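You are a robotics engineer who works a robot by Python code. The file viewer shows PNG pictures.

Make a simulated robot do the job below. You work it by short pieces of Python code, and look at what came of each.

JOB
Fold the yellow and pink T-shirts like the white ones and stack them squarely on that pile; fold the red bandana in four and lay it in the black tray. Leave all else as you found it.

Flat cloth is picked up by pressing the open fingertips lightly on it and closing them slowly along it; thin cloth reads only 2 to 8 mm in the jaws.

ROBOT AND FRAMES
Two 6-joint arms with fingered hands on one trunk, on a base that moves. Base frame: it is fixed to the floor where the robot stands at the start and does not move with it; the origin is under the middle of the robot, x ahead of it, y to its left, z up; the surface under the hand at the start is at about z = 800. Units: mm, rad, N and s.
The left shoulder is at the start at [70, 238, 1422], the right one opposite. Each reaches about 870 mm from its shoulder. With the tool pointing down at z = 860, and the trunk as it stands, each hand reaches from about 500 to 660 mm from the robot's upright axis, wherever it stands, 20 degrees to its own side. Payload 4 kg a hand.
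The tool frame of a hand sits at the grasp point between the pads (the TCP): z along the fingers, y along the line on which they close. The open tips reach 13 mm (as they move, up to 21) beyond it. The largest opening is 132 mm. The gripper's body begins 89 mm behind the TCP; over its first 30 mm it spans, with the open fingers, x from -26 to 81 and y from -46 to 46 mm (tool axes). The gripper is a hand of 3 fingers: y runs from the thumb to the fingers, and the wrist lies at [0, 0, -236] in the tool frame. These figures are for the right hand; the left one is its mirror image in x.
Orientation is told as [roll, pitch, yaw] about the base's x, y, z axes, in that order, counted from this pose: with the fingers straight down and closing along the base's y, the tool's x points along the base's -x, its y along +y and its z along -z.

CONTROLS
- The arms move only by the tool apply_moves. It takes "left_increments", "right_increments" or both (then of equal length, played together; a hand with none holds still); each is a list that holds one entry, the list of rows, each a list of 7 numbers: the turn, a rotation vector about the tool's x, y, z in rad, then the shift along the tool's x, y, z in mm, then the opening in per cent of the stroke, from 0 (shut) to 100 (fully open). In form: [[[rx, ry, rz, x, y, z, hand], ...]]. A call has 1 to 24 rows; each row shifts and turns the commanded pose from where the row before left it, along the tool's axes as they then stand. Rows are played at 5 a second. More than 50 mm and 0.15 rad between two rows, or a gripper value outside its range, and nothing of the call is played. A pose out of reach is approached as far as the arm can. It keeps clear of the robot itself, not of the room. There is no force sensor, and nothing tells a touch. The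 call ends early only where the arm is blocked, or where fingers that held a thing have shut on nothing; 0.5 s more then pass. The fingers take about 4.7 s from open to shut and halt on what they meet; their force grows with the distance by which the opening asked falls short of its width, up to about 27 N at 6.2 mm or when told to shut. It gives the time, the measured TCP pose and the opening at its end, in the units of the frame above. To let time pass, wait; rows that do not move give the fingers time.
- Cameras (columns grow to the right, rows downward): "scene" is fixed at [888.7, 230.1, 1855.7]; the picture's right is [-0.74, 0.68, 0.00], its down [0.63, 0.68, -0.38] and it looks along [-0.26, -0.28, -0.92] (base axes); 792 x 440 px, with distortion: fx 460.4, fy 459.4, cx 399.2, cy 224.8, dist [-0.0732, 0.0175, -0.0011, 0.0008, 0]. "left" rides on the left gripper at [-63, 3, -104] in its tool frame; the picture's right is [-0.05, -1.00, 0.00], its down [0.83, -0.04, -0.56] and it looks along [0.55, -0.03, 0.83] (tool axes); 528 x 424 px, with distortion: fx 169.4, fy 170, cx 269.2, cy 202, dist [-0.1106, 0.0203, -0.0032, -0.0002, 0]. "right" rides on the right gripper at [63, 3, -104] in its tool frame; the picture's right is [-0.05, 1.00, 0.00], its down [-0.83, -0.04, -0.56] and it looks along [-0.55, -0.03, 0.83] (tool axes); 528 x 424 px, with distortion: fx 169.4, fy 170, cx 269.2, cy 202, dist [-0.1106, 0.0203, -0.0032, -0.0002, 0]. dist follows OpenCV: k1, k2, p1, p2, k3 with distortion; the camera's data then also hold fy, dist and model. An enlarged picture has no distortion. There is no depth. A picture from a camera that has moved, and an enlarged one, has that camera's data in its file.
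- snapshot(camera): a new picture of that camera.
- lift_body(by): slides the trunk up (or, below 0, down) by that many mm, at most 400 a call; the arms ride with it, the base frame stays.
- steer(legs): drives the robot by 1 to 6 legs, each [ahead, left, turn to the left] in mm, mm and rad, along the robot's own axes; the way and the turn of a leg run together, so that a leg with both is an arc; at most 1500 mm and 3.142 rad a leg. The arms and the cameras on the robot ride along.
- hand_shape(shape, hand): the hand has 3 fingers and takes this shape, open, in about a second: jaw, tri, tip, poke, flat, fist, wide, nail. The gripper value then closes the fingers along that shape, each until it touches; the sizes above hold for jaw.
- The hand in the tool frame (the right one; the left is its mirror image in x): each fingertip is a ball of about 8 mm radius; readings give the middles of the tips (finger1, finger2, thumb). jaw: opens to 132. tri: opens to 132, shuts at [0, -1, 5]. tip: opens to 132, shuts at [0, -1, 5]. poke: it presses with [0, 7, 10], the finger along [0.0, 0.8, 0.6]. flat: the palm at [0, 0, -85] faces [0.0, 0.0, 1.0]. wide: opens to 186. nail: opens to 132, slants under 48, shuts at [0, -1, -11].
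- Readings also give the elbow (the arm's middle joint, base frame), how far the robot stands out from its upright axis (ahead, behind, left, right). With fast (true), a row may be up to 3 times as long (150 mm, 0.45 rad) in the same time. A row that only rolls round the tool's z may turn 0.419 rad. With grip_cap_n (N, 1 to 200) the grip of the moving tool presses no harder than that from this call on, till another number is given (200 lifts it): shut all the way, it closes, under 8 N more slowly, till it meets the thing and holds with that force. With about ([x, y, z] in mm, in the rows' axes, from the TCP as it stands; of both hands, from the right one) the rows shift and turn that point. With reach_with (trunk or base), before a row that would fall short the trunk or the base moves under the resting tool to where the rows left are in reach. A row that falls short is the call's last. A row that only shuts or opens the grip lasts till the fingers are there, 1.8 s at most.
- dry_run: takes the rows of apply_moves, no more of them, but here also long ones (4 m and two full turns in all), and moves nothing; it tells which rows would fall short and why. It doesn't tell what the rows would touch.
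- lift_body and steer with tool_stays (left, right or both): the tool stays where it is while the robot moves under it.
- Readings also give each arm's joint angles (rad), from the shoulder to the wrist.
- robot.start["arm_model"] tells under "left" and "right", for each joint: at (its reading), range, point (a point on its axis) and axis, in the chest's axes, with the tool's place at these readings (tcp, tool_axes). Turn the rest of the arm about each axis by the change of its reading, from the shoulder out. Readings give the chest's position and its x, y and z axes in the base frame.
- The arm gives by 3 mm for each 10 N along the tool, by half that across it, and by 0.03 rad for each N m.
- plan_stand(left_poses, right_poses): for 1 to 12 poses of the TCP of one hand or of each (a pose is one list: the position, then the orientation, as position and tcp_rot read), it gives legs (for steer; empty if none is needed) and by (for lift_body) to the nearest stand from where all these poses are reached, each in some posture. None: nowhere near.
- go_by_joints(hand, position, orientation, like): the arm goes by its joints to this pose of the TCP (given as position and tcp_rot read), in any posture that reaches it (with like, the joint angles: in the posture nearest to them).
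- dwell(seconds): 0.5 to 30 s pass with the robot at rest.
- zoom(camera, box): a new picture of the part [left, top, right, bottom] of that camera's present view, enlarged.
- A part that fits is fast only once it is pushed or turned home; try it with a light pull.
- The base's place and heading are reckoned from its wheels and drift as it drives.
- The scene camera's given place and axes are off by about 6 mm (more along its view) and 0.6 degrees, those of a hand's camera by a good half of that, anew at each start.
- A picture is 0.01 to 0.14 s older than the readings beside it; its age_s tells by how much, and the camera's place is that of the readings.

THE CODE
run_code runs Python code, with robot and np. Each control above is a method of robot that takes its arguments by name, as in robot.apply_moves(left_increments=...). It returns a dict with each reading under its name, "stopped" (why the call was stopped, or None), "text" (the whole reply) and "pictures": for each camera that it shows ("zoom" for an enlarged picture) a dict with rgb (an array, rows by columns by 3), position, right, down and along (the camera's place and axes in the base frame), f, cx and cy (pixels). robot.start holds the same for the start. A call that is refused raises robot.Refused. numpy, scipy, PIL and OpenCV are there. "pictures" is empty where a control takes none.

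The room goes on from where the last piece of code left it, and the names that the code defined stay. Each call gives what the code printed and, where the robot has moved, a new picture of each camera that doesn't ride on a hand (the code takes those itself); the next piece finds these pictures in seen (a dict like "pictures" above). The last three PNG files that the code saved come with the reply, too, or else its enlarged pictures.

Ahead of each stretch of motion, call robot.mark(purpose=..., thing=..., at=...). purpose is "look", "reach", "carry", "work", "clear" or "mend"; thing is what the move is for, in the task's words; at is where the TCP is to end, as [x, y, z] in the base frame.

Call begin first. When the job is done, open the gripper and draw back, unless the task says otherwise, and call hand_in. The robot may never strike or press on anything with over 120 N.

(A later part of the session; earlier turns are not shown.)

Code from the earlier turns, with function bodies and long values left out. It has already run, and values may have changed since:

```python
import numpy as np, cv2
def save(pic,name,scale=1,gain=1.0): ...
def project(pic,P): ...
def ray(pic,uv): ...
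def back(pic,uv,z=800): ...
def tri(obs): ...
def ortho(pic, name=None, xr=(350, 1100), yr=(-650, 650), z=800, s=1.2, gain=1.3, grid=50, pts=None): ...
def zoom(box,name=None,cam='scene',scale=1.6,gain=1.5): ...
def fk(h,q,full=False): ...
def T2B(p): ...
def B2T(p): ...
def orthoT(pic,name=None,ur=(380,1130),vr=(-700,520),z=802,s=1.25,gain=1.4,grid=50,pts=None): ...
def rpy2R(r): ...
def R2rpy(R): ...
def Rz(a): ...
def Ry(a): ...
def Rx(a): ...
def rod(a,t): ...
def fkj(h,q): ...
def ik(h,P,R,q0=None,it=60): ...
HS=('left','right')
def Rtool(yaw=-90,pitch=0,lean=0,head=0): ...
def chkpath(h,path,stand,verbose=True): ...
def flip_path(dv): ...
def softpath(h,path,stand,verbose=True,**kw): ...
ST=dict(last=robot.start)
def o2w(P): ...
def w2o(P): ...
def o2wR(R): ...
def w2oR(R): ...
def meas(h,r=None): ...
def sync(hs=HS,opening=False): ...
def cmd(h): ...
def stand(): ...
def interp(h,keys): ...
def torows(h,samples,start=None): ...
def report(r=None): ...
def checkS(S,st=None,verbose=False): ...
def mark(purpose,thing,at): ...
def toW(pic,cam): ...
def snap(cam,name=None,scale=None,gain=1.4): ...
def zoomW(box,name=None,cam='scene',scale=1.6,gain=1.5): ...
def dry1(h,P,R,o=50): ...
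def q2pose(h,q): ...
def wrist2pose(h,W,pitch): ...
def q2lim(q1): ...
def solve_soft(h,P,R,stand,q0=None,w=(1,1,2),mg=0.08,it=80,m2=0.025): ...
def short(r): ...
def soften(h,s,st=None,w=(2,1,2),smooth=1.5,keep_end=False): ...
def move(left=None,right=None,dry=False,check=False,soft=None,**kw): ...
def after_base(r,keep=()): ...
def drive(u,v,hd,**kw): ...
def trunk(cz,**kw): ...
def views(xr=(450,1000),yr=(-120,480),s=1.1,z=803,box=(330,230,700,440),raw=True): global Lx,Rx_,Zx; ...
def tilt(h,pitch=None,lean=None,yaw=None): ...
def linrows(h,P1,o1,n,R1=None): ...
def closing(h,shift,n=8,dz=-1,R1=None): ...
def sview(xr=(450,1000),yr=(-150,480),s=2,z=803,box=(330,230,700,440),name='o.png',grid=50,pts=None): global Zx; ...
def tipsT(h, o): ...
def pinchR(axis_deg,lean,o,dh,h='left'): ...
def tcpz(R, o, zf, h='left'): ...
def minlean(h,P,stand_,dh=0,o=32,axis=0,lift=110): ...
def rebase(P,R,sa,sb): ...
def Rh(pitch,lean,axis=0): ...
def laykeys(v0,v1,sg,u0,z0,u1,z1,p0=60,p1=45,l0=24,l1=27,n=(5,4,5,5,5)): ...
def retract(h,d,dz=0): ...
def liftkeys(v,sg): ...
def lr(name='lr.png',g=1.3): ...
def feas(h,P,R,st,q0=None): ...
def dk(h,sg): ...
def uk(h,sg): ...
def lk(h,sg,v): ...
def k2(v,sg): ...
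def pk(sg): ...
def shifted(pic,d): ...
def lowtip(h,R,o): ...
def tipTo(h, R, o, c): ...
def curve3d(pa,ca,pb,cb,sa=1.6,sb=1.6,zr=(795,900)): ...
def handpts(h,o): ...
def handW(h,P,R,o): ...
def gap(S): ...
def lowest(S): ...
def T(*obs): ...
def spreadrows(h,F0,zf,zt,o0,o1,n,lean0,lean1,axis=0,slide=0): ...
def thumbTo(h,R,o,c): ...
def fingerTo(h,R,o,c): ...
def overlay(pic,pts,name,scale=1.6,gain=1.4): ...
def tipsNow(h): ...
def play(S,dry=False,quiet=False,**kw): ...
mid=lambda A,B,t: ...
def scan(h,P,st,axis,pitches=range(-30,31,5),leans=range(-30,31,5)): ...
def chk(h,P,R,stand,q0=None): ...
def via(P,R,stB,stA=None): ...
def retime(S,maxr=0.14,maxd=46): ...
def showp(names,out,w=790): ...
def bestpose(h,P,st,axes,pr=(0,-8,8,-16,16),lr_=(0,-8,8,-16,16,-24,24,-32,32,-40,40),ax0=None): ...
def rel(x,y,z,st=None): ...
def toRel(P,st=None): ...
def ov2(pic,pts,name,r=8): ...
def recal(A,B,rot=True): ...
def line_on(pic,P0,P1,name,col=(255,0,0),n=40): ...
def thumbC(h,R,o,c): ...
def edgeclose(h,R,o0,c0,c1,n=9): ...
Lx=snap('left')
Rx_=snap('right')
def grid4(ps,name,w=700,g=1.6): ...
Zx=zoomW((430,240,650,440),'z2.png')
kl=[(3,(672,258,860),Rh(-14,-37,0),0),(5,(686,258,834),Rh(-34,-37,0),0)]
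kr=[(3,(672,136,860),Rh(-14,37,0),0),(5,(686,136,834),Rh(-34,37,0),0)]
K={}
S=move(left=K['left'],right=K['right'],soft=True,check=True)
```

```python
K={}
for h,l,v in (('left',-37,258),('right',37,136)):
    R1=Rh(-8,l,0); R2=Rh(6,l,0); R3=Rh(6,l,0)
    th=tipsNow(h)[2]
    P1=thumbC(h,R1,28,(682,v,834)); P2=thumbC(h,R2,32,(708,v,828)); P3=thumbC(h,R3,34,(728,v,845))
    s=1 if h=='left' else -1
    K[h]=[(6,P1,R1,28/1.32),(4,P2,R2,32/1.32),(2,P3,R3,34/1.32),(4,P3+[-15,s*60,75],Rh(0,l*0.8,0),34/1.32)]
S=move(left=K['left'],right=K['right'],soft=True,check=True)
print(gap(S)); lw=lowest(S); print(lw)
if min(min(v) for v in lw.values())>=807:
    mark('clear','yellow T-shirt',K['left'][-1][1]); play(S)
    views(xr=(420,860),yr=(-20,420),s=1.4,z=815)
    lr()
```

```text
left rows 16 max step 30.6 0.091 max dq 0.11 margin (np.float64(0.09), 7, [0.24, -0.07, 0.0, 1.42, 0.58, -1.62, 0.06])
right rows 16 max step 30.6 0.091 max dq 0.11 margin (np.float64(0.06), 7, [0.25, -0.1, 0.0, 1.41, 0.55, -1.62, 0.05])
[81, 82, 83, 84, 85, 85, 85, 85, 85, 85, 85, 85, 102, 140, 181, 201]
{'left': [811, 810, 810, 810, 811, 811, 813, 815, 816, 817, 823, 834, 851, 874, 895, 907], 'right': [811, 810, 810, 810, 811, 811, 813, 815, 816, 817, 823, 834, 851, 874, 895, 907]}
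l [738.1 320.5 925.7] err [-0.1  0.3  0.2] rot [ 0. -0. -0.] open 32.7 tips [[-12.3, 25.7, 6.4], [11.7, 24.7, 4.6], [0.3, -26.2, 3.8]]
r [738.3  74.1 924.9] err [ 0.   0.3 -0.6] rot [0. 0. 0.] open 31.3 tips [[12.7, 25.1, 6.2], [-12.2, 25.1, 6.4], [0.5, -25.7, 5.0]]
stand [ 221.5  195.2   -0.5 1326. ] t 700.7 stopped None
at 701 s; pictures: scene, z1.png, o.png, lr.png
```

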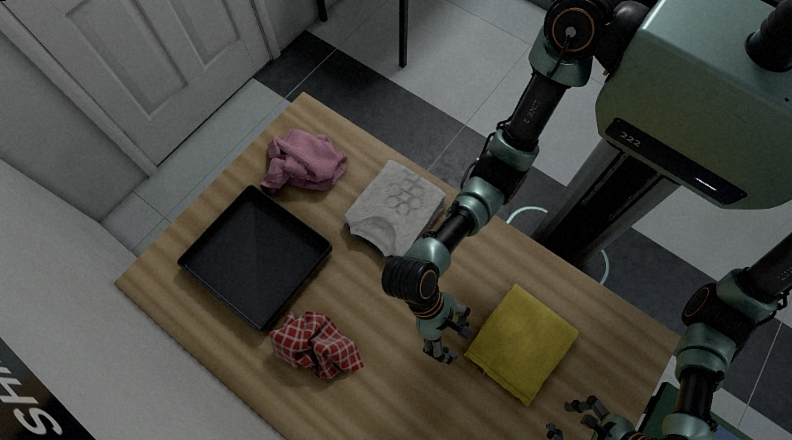

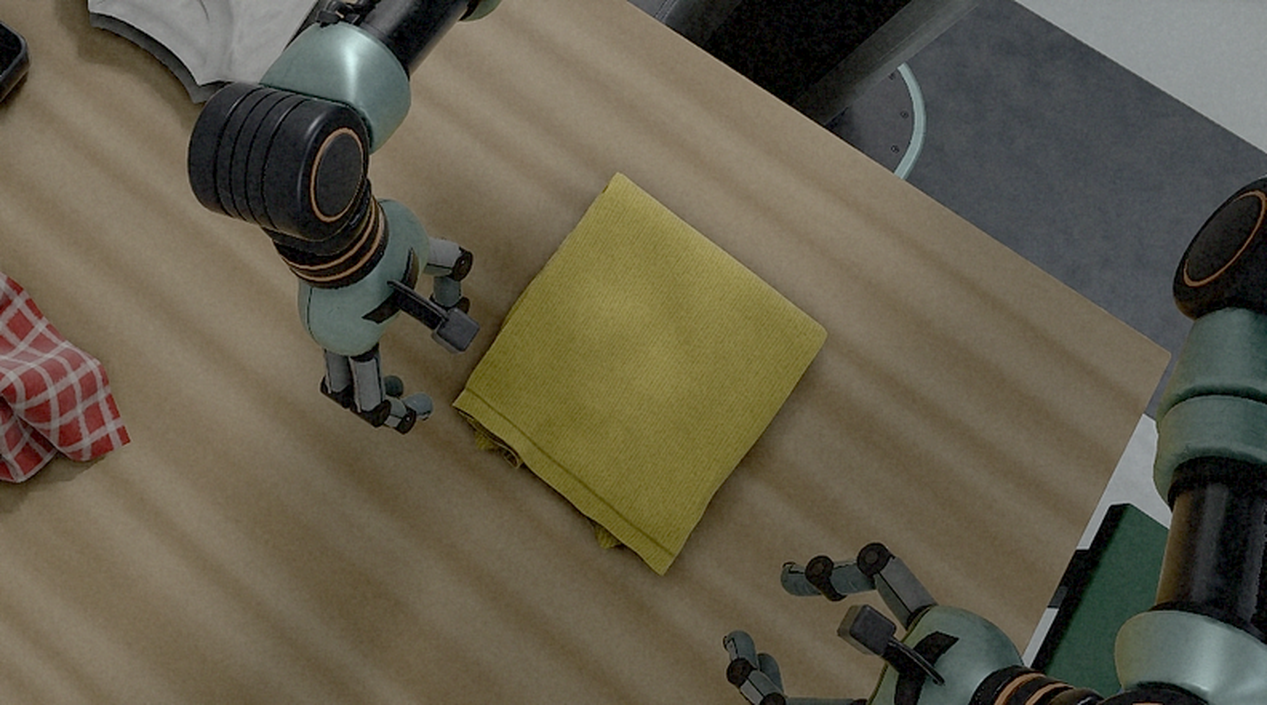

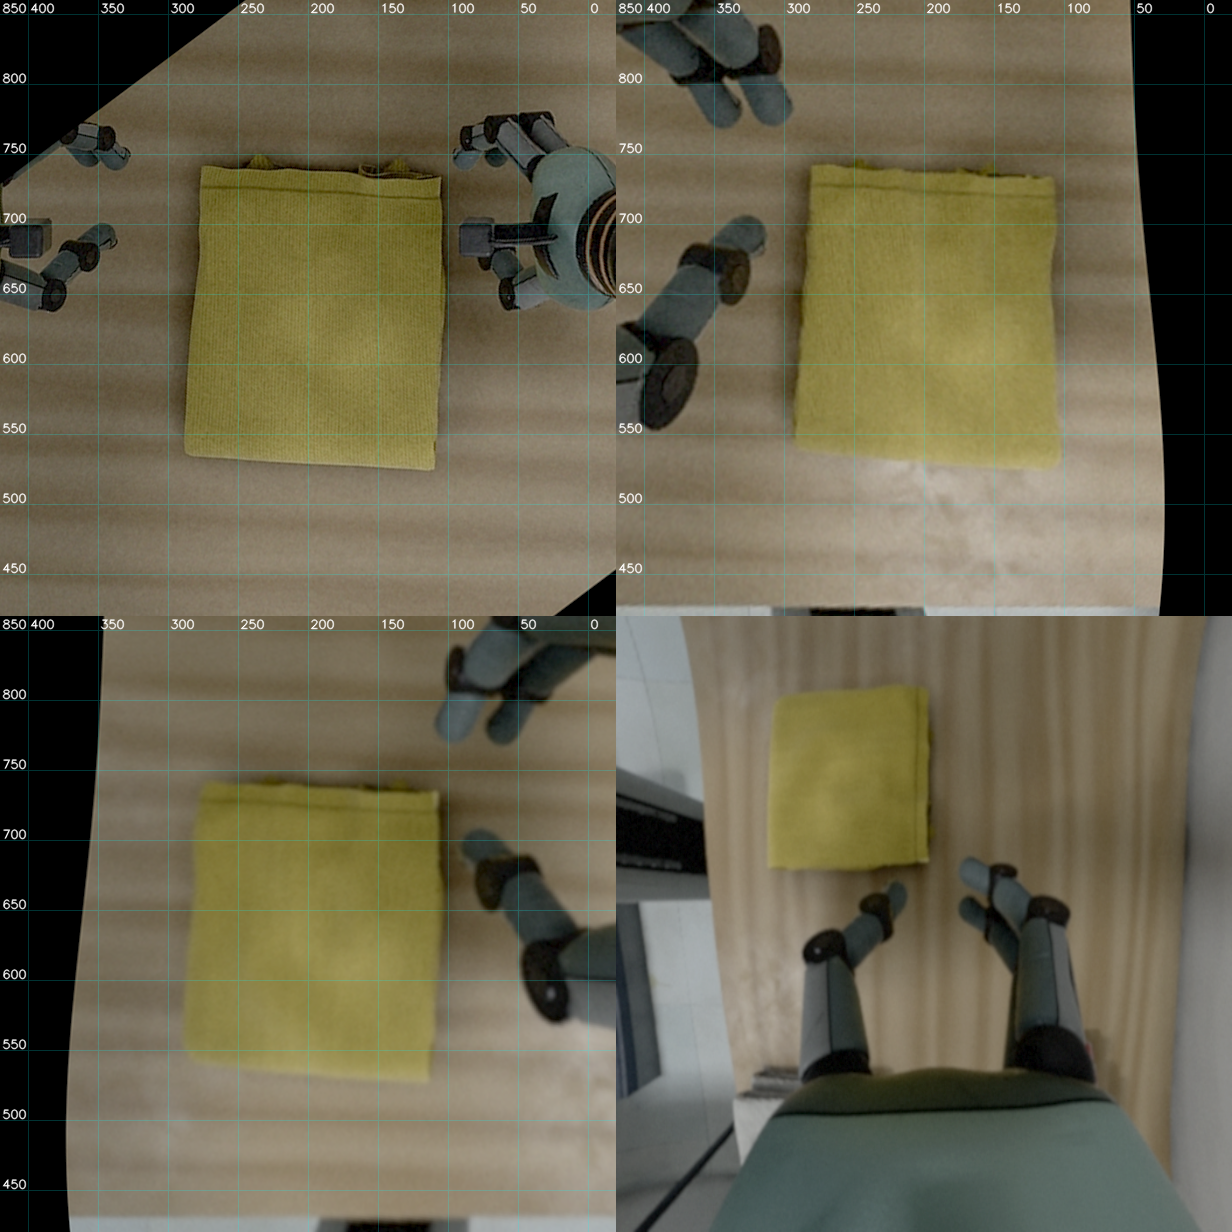

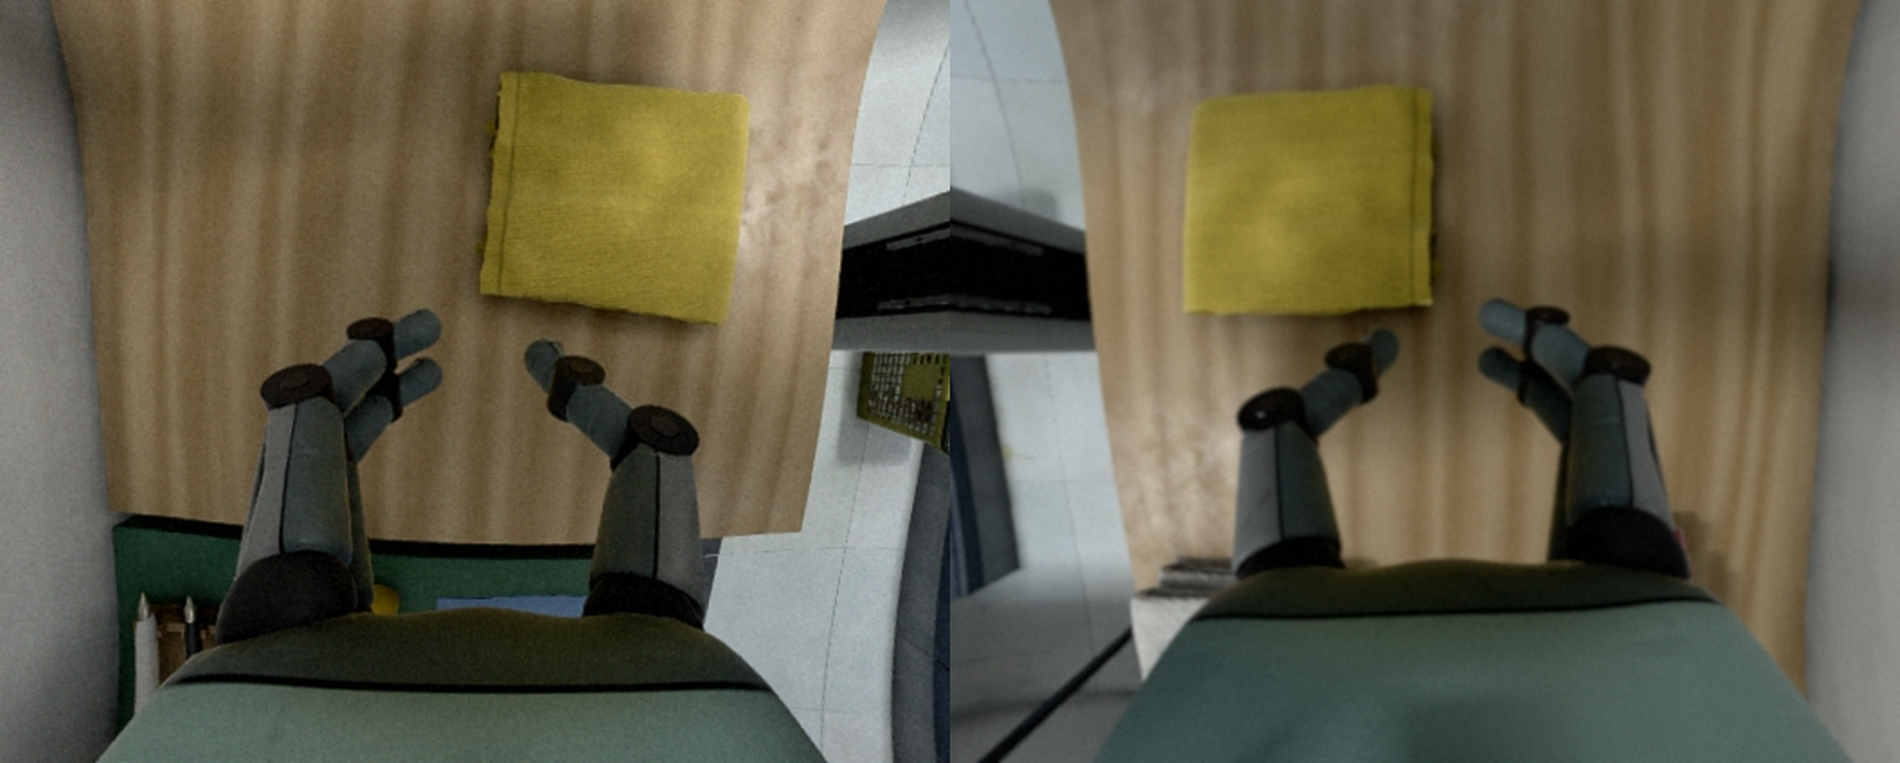

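```python
from scipy.ndimage import gaussian_filter
def yellowmask(im):
    a=im.astype(float); return (a[...,2]<0.52*a[...,1])&(a[...,1]>0.8*a[...,0])&(a[...,1]>60)
def packet(pic,xr,yr,z,maskf=yellowmask,s=2):
    im=ortho(pic,None,xr=xr,yr=yr,z=z,s=s,grid=0,gain=1.5); im=cv2.GaussianBlur(im,(0,0),1.5)
    m=maskf(im).astype(np.uint8); m=cv2.morphologyEx(m,cv2.MORPH_OPEN,np.ones((9,9),np.uint8))
    cs,_=cv2.findContours(m,cv2.RETR_EXTERNAL,cv2.CHAIN_APPROX_NONE); c=max(cs,key=cv2.contourArea)[:,0].astype(float)
    Q=np.c_[xr[1]-(c[:,1]+.5)/s,yr[1]-(c[:,0]+.5)/s]
    (cx,cy),(w,hh),a=cv2.minAreaRect(Q.astype(np.float32)); print('rect',round(cx,1),round(cy,1),round(w),round(hh),round(a,1)); return Q
for pc in (Zx,Lx,Rx_): Q=packet(pc,(480,800),(50,330),815)
for st in [(88,150,-20,1326),(60,120,-15,1326),(40,150,-20,1326),(30,195,-25,1326)]:
    print(st,[(np.round(toRel((u,v,812),st)[:2]).tolist(),feas('left',(u,v,821),Rh(0,0,ax),st)) for u,v,ax in [(634,195,-92),(600,195,-30),(560,195,30),(530,195,90),(490,195,90),(456,195,90)]])
```

```text
rect 642.7 192.1 181 189 86.5
rect 674.8 197.0 178 137 86.4
rect 679.5 189.9 178 130 88.5
(88, 150, -20, 1326) [([498.0, 229.0], np.True_), ([466.0, 217.0], np.True_), ([428.0, 204.0], np.True_), ([400.0, 193.0], np.False_), ([362.0, 180.0], np.False_), ([330.0, 168.0], np.False_)]
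(60, 120, -15, 1326) [([535.0, 221.0], np.True_), ([502.0, 212.0], np.True_), ([464.0, 202.0], np.True_), ([435.0, 194.0], np.False_), ([396.0, 184.0], np.False_), ([363.0, 175.0], np.False_)]
(40, 150, -20, 1326) [([543.0, 245.0], np.True_), ([511.0, 234.0], np.True_), ([473.0, 220.0], np.True_), ([445.0, 210.0], np.True_), ([407.0, 196.0], np.False_), ([376.0, 185.0], np.False_)]
(30, 195, -25, 1326) [([547.0, 255.0], np.True_), ([517.0, 241.0], np.True_), ([480.0, 224.0], np.True_), ([453.0, 211.0], np.True_), ([417.0, 194.0], np.False_), ([386.0, 180.0], np.False_)]
at 701 s; pictures: none, as the robot has not moved
```

```python
def yellowmask(im):
    a=im.astype(float); return (a[...,2]<0.62*a[...,1])&(a[...,1]>0.88*a[...,0])&(a[...,1]>60)
for pc in (Zx,Lx,Rx_): Q=packet(pc,(480,800),(50,330),815,yellowmask)
for st in [(30,110,-20,1326),(30,150,-24,1326),(20,60,-12,1326),(0,170,-25,1326)]:
    print(st,[(np.round(toRel((u,v,812),st)[:2]).tolist(),bool(feas('left',(u,v,821),Rh(0,0,ax),st))) for u,v,ax in [(634,195,-92),(600,195,-30),(560,195,30),(530,195,90),(490,195,90),(456,195,90)]])
print(tipsT('left',116), ST['last']['left_joint angles'])
```

```text
rect 635.1 193.7 182 205 87.1
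rect 638.1 195.8 189 203 87.2
rect 638.7 194.2 180 201 86.9
(30, 110, -20, 1326) [([539.0, 286.0], True), ([507.0, 275.0], True), ([469.0, 261.0], True), ([441.0, 251.0], True), ([403.0, 237.0], True), ([371.0, 226.0], True)]
(30, 150, -24, 1326) [([533.0, 287.0], True), ([502.0, 273.0], True), ([466.0, 257.0], True), ([438.0, 244.0], True), ([402.0, 228.0], True), ([371.0, 214.0], True)]
(20, 60, -12, 1326) [([573.0, 260.0], True), ([539.0, 253.0], True), ([500.0, 244.0], True), ([471.0, 238.0], True), ([432.0, 230.0], True), ([398.0, 223.0], True)]
(0, 170, -25, 1326) [([564.0, 291.0], True), ([533.0, 276.0], True), ([497.0, 259.0], True), ([470.0, 247.0], True), ([434.0, 230.0], True), ([403.0, 215.0], True)]
[[ 12.   66.2   5.1]
 [-12.   66.2   5.1]
 [  0.  -66.7   3.6]] [0.358, 0.024, 0.0, 1.618, 0.572, -1.913, 0.209]
at 701 s; pictures: none, as the robot has not moved
```

```python
mark('reach','yellow T-shirt',(632,194,822))
drive(30,150,-24)
R0=Rh(0.65,0,-93)
S=move(left=[(11,(632,194,862),R0,116/1.32),(3,(632,194,830),R0,116/1.32),(3,(632,194,822.5),R0,116/1.32)],check=True)
print(gap(S),lowest(S))
play(S)
print(np.round(tipsNow('left'),1))
views(xr=(420,860),yr=(-20,420),s=1.4,z=815)
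```

```text
l [552.9  66.7 925. ] err [0. 0. 0.] rot [0. 0. 0.] open 32.7 tips [[-12.3, 25.7, 6.4], [11.7, 24.7, 4.6], [0.3, -26.2, 3.8]]
r [ 458.9 -160.2  925. ] err [0. 0. 0.] rot [0. 0. 0.] open 31.3 tips [[12.7, 25.1, 6.2], [-12.2, 25.1, 6.4], [0.5, -25.7, 5.0]]
stand [  27.3  147.5  -22.9 1326. ] t 702.9 stopped None
left rows 17 max step 20.0 0.173 max dq 0.19 margin (np.float64(0.03), 4, [0.46, 0.07, 0.0, 1.45, 0.36, -1.98, -0.5])
[205, 213, 224, 237, 254, 263, 270, 276, 282, 286, 286, 287, 288, 289, 290, 290, 291] {'left': [905, 902, 900, 894, 888, 881, 875, 869, 863, 856, 848, 837, 825, 816, 813, 810, 809]}
l [632.2 193.9 823.3] err [ 0.2 -0.1  0.8] rot [-0.    0.    0.01] open 115.0 tips [[-11.9, 65.9, 5.5], [11.4, 65.8, 4.9], [-0.3, -67.0, 4.6]]
r [ 458.4 -160.1  925.3] err [-0.5  0.1  0.3] rot [-0.  0.  0.] open 31.3 tips [[12.7, 25.1, 6.2], [-12.2, 25.1, 6.4], [0.5, -25.7, 5.0]]
stand [  27.4  147.5  -22.9 1326.1] t 707.0 stopped None
[[617.3 128.6 818.7]
 [640.5 127.6 819.3]
 [635.1 260.8 817.8]]
at 707 s; pictures: scene, l.png, z1.png, o.png
```

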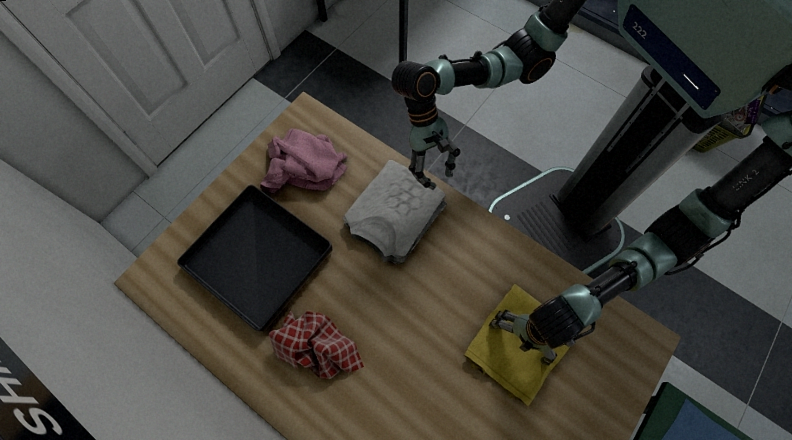

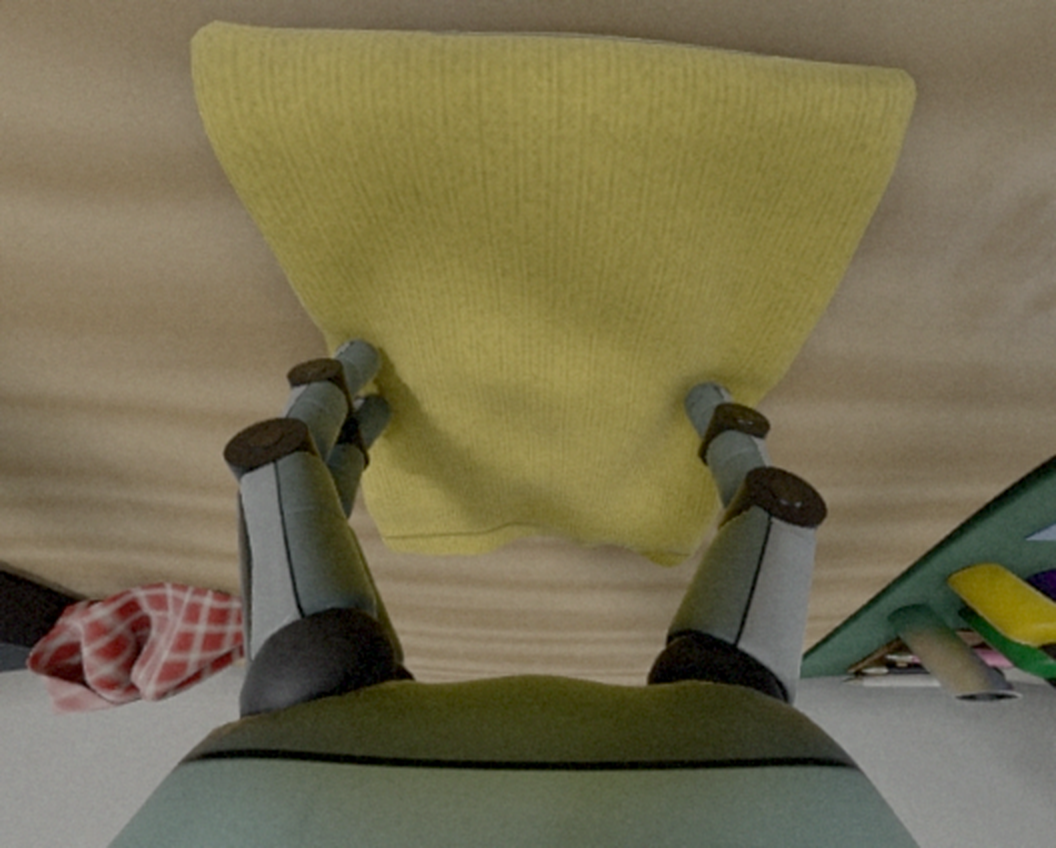

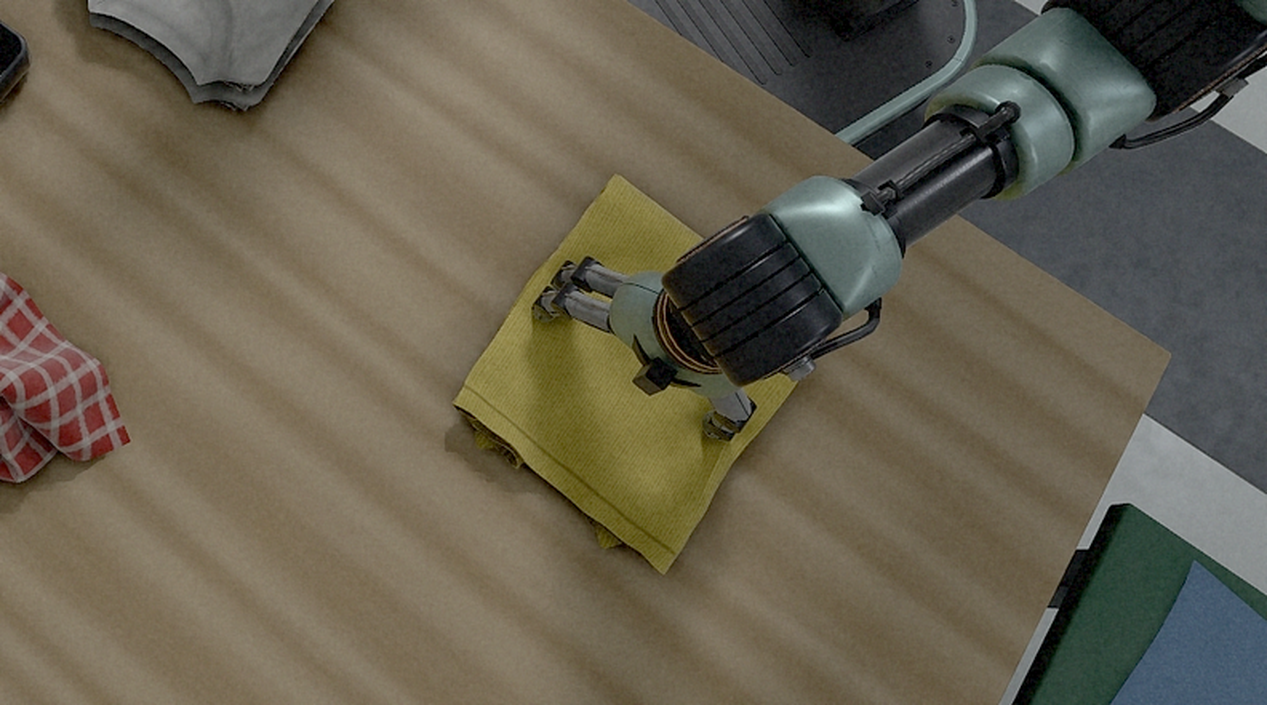

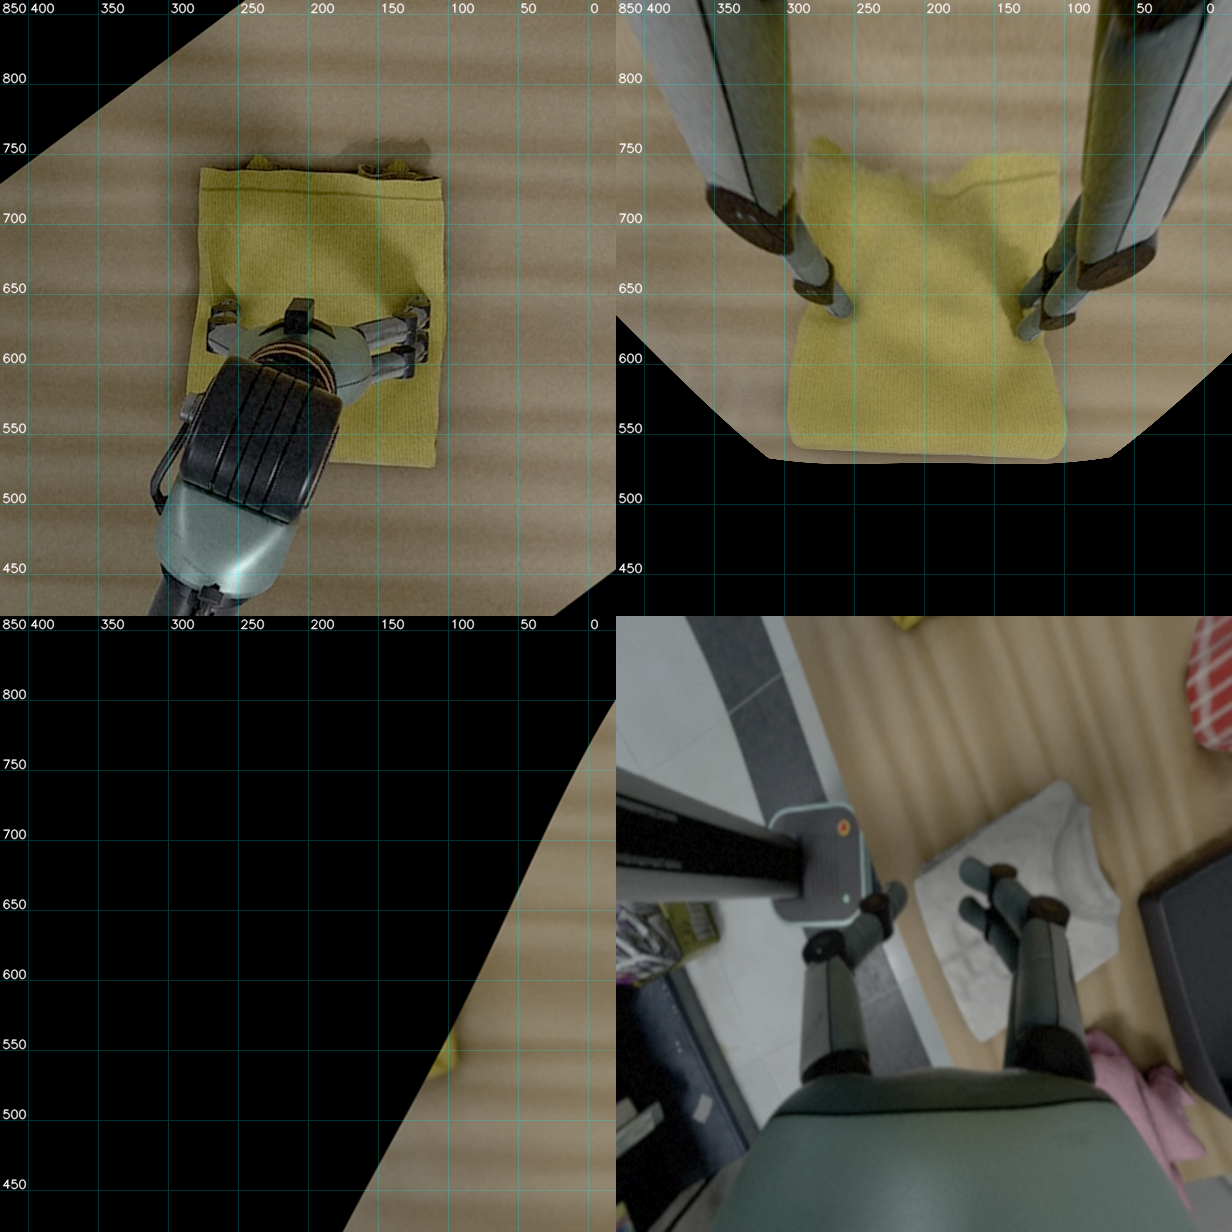

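```python
mark('work','yellow T-shirt',(605,195,819.5))
S=move(left=[(2,(632,194,819.5),R0,None),(11,(605,195,819.5),Rh(0.65,0,-30),None)],check=True)
play(S)
print(np.round(tipsNow('left'),1))
views(xr=(420,860),yr=(-20,420),s=1.4,z=815)
```

```text
left rows 13 max step 3.5 0.146 max dq 0.15 margin (np.float64(0.24), 12, [0.31, 0.08, 0.0, 1.43, 0.08, -1.73, -0.14])
l [605.4 194.6 821.8] err [ 0.4 -0.4  2.3] rot [-0.   -0.01 -0.01] open 116.1 tips [[-11.9, 65.9, 5.5], [11.4, 65.8, 4.9], [-0.3, -67.0, 4.6]]
r [ 458.5 -160.3  925.3] err [-0.4 -0.   0.3] rot [-0.  0.  0.] open 31.3 tips [[12.7, 25.1, 6.2], [-12.2, 25.1, 6.4], [0.5, -25.7, 5.0]]
stand [  27.4  147.5  -22.9 1326. ] t 710.1 stopped None
[[656.3 151.  817.4]
 [668.  171.2 818.1]
 [547.5 228.2 816.1]]
at 710 s; pictures: scene, l.png, z1.png, o.png
```

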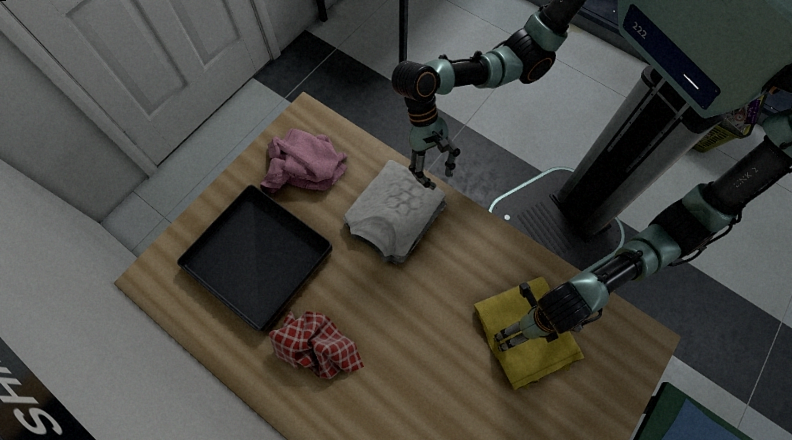

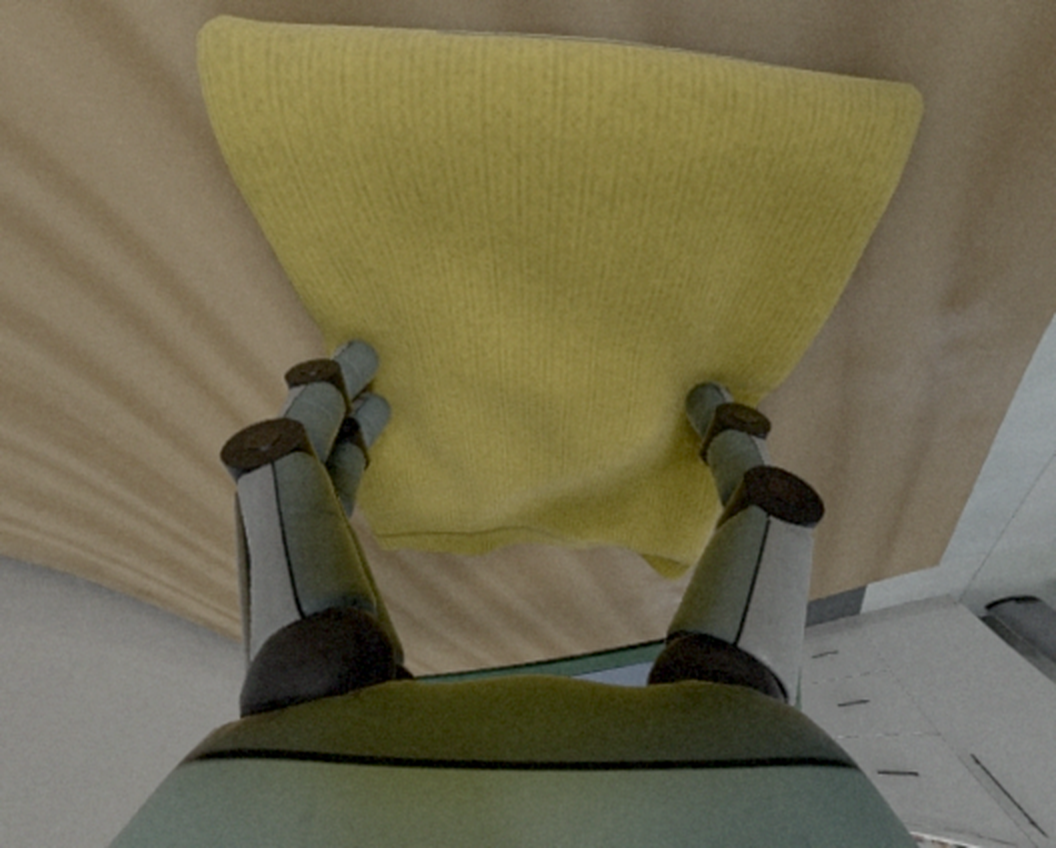

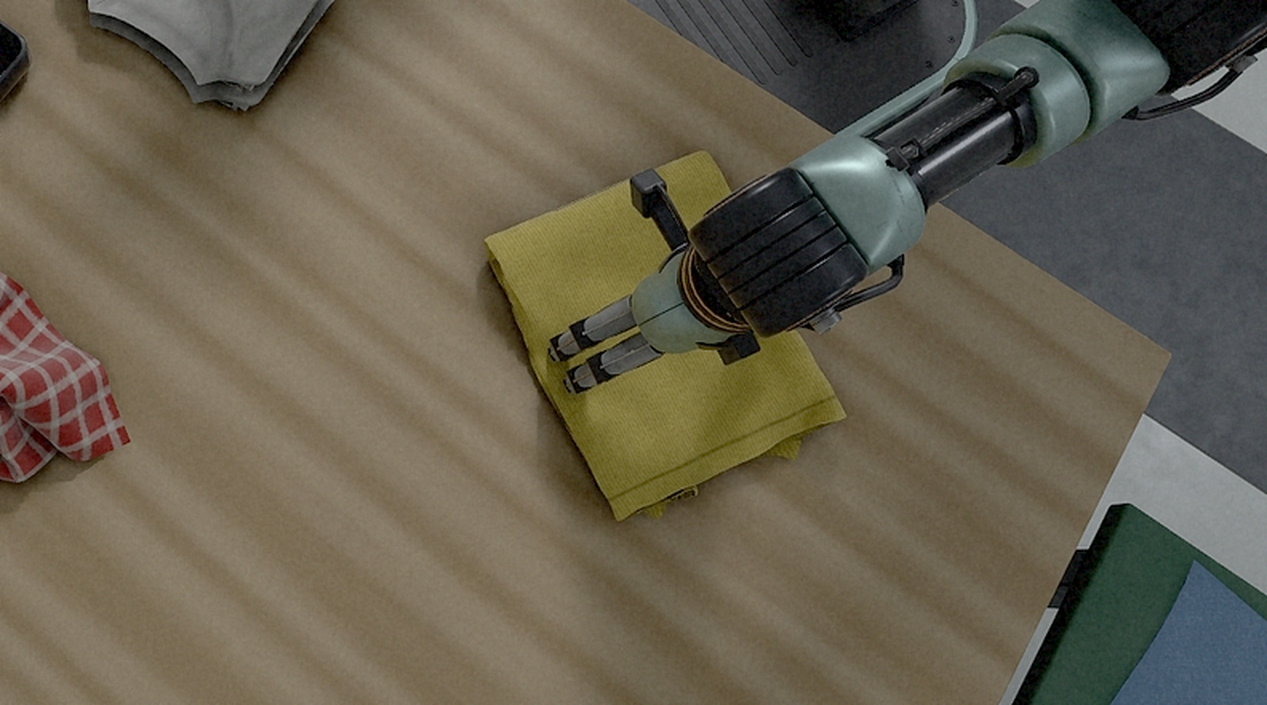

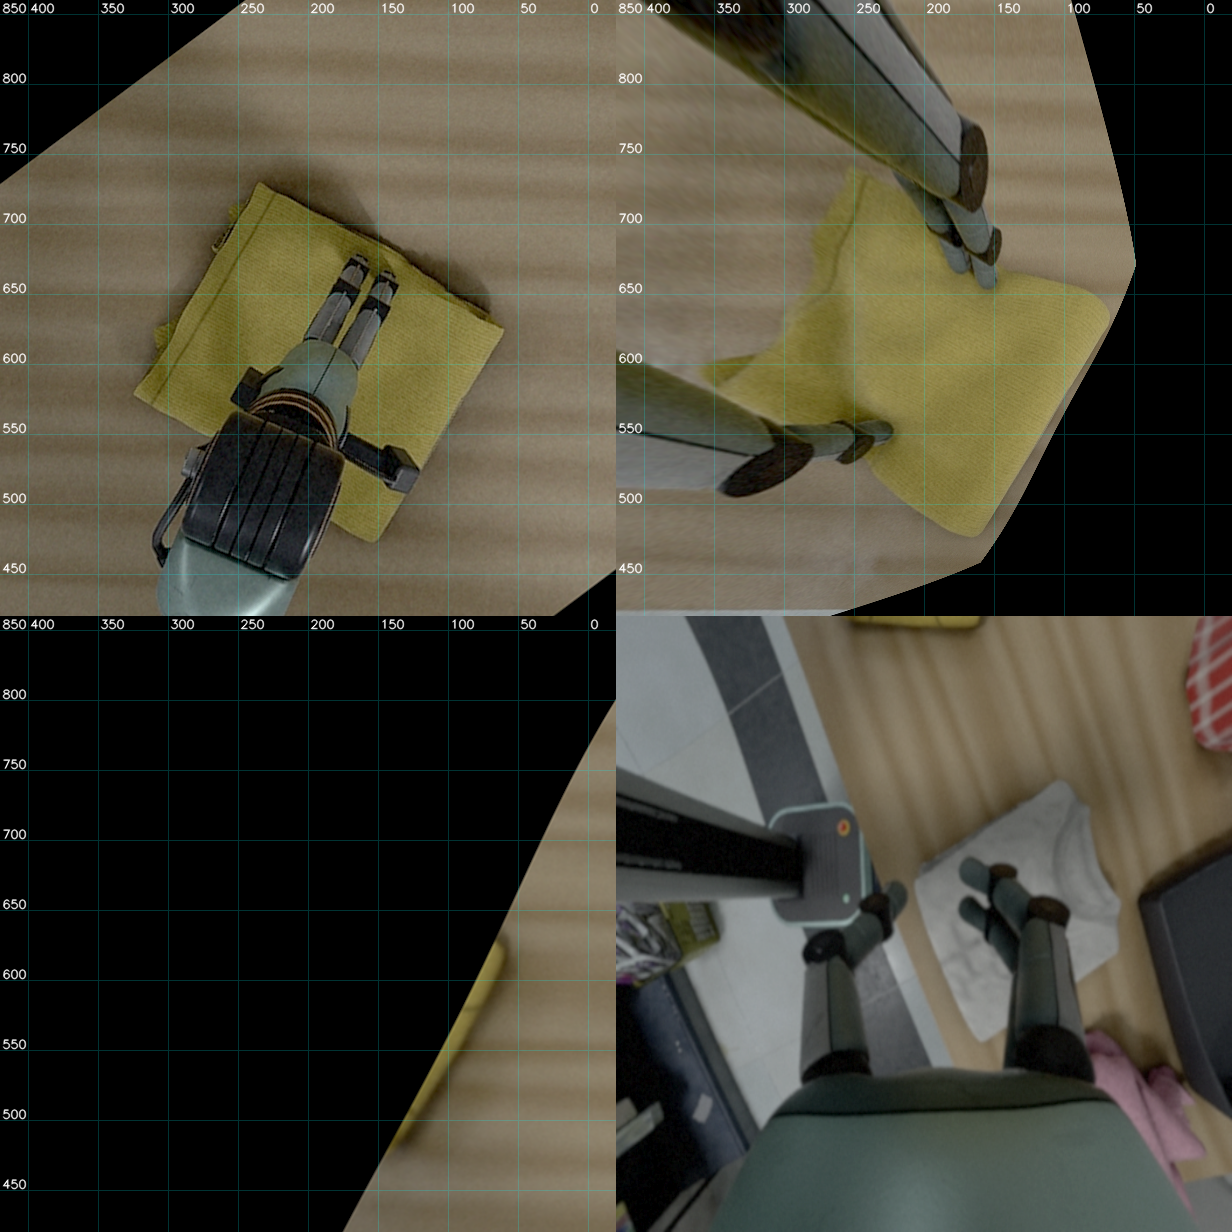

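```python
mark('work','yellow T-shirt',(460,195,819.5))
S=move(left=[(11,(566,195,819.5),Rh(0.65,0,38),None),(9,(520,195,819.5),Rh(0.65,0,88),None),(5,(460,195,819.5),Rh(0.65,0,91),None)],check=True)
S['left']=S['left'][:23]+[S['left'][-1]]
play(S)
print(np.round(tipsNow('left'),1))
views(xr=(280,720),yr=(-20,420),s=1.4,z=812,box=(400,200,720,400))
```

```text
left rows 25 max step 15.1 0.131 max dq 0.13 margin (np.float64(0.04), 24, [-0.1, -0.12, 0.0, 1.92, -0.13, -1.82, 1.94])
l [460.4 194.6 821.6] err [ 0.4 -0.4  2.1] rot [ 0.   -0.01 -0.  ] open 107.5 tips [[-11.8, 61.5, 5.9], [12.3, 62.5, 4.8], [0.0, -61.8, 4.1]]
r [ 457.8 -160.5  925.5] err [-1.1 -0.3  0.5] rot [-0.  0.  0.] open 31.3 tips [[12.7, 25.1, 6.2], [-12.2, 25.1, 6.4], [0.5, -25.7, 5.0]]
stand [  27.4  147.5  -22.9 1326. ] t 715.5 stopped None
[[471.2 256.3 816.7]
 [447.1 256.9 817.6]
 [461.5 132.9 816.6]]
at 716 s; pictures: scene, l.png, z1.png, o.png
```

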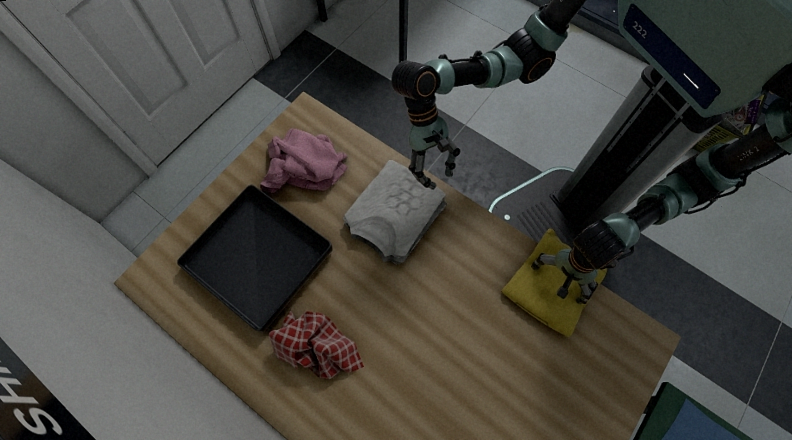

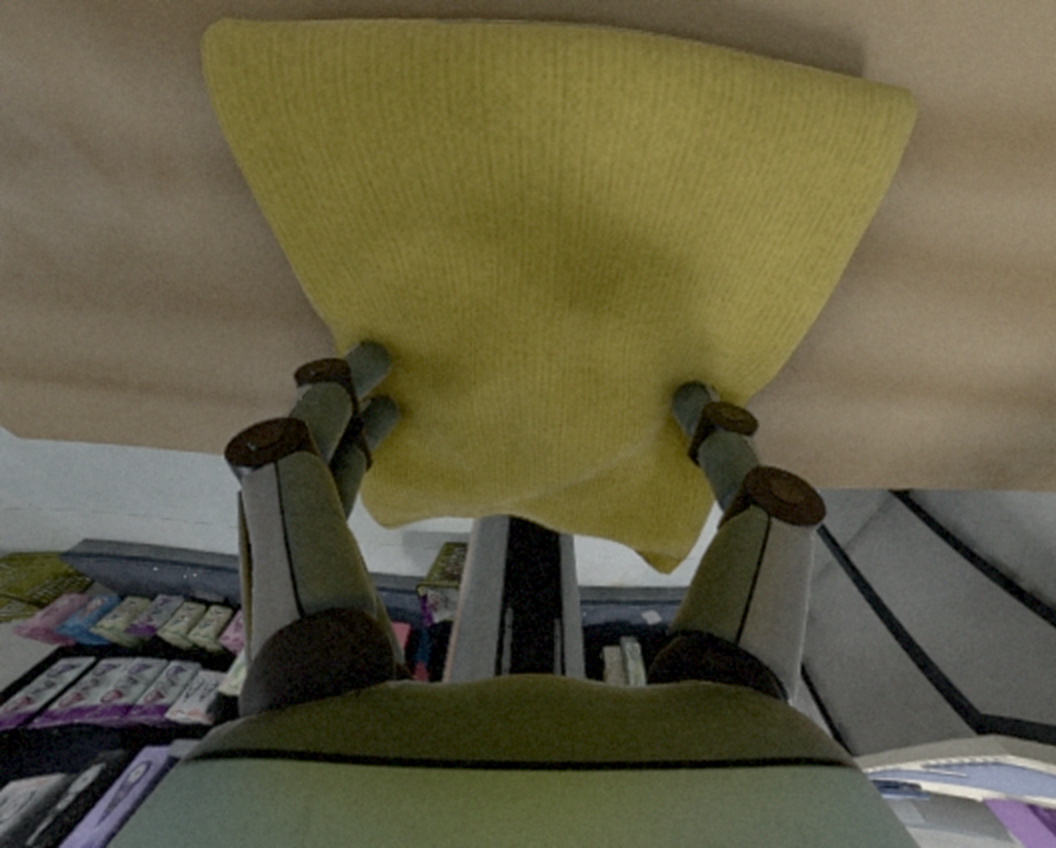

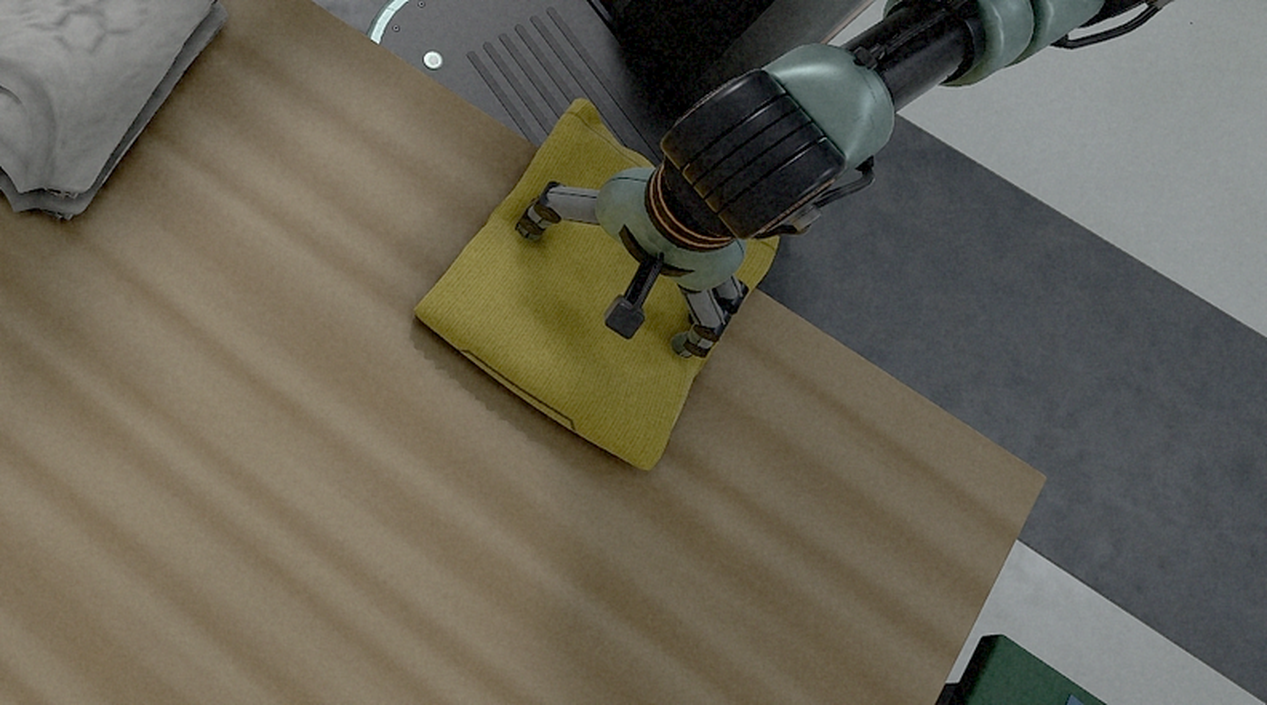

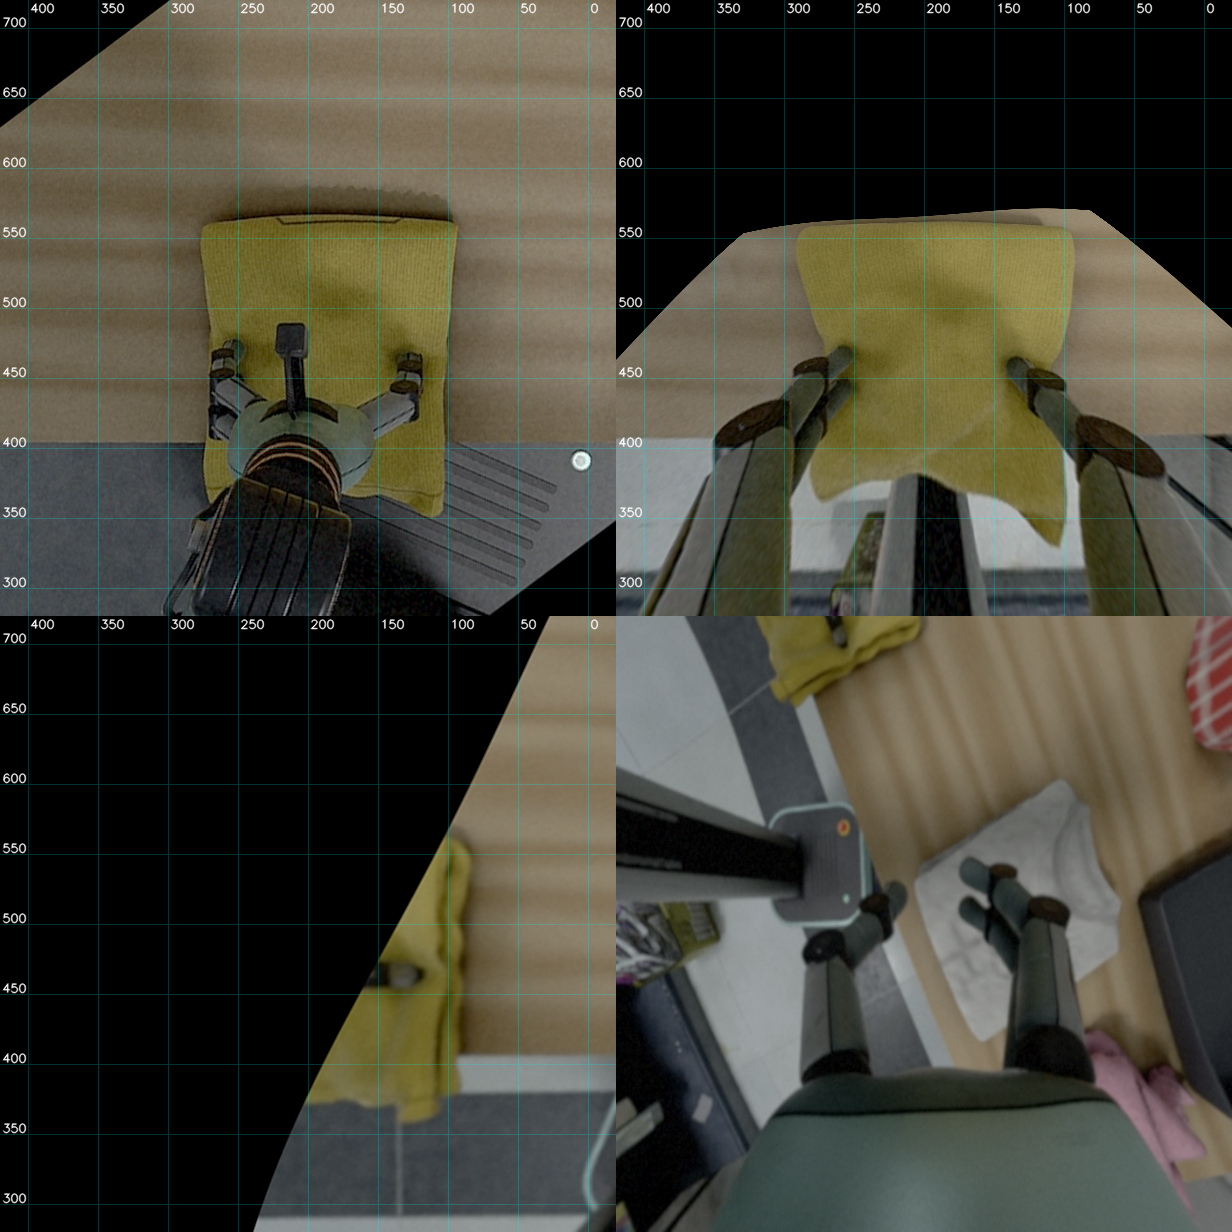

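```python
stB=(-55,189,0,1326)
RL=Rh(68,-37,0); RR=Rh(68,37,0)
PL,RLa=via((305,255,850),RL,stB); PR,RRa=via((305,123,850),RR,stB)
print(PL,PR)
S=move(left=[(3,(460,195,856),Rh(0.65,0,88),None),(9,(440,160,900),Rh(25,-20,25),80/1.32),(10,PL,RLa,70/1.32)],
       right=[(3,None,None,None),(9,(410,-110,905),Rh(35,33,-23),55/1.32),(10,PR,RRa,70/1.32)],soft=True,check=True)
print(gap(S),lowest(S))
```

```text
[384.76  68.25 850.  ] [333.41 -53.35 850.  ]
left rows 22 max step 15.4 0.231 max dq 0.28 margin (np.float64(-0.04), 8, [-0.42, -0.2, 0.0, 2.34, -0.04, -1.47, 0.97])
right rows 22 max step 13.6 0.091 max dq 0.17 margin (np.float64(0.03), 14, [-0.43, -0.13, 0.0, 2.09, 0.66, -1.04, -0.52])
[252, 250, 249, 249, 246, 243, 242, 242, 241, 229, 217, 208, 198, 186, 175, 163, 152, 142, 124, 109, 98, 91] {'left': [816, 831, 842, 848, 854, 860, 867, 874, 875, 874, 872, 870, 866, 860, 852, 843, 833, 823, 815, 807, 800, 796], 'right': [907, 907, 907, 907, 907, 906, 902, 896, 891, 885, 879, 873, 867, 860, 851, 842, 833, 824, 816, 807, 800, 796]}
at 716 s; pictures: none, as the robot has not moved
```

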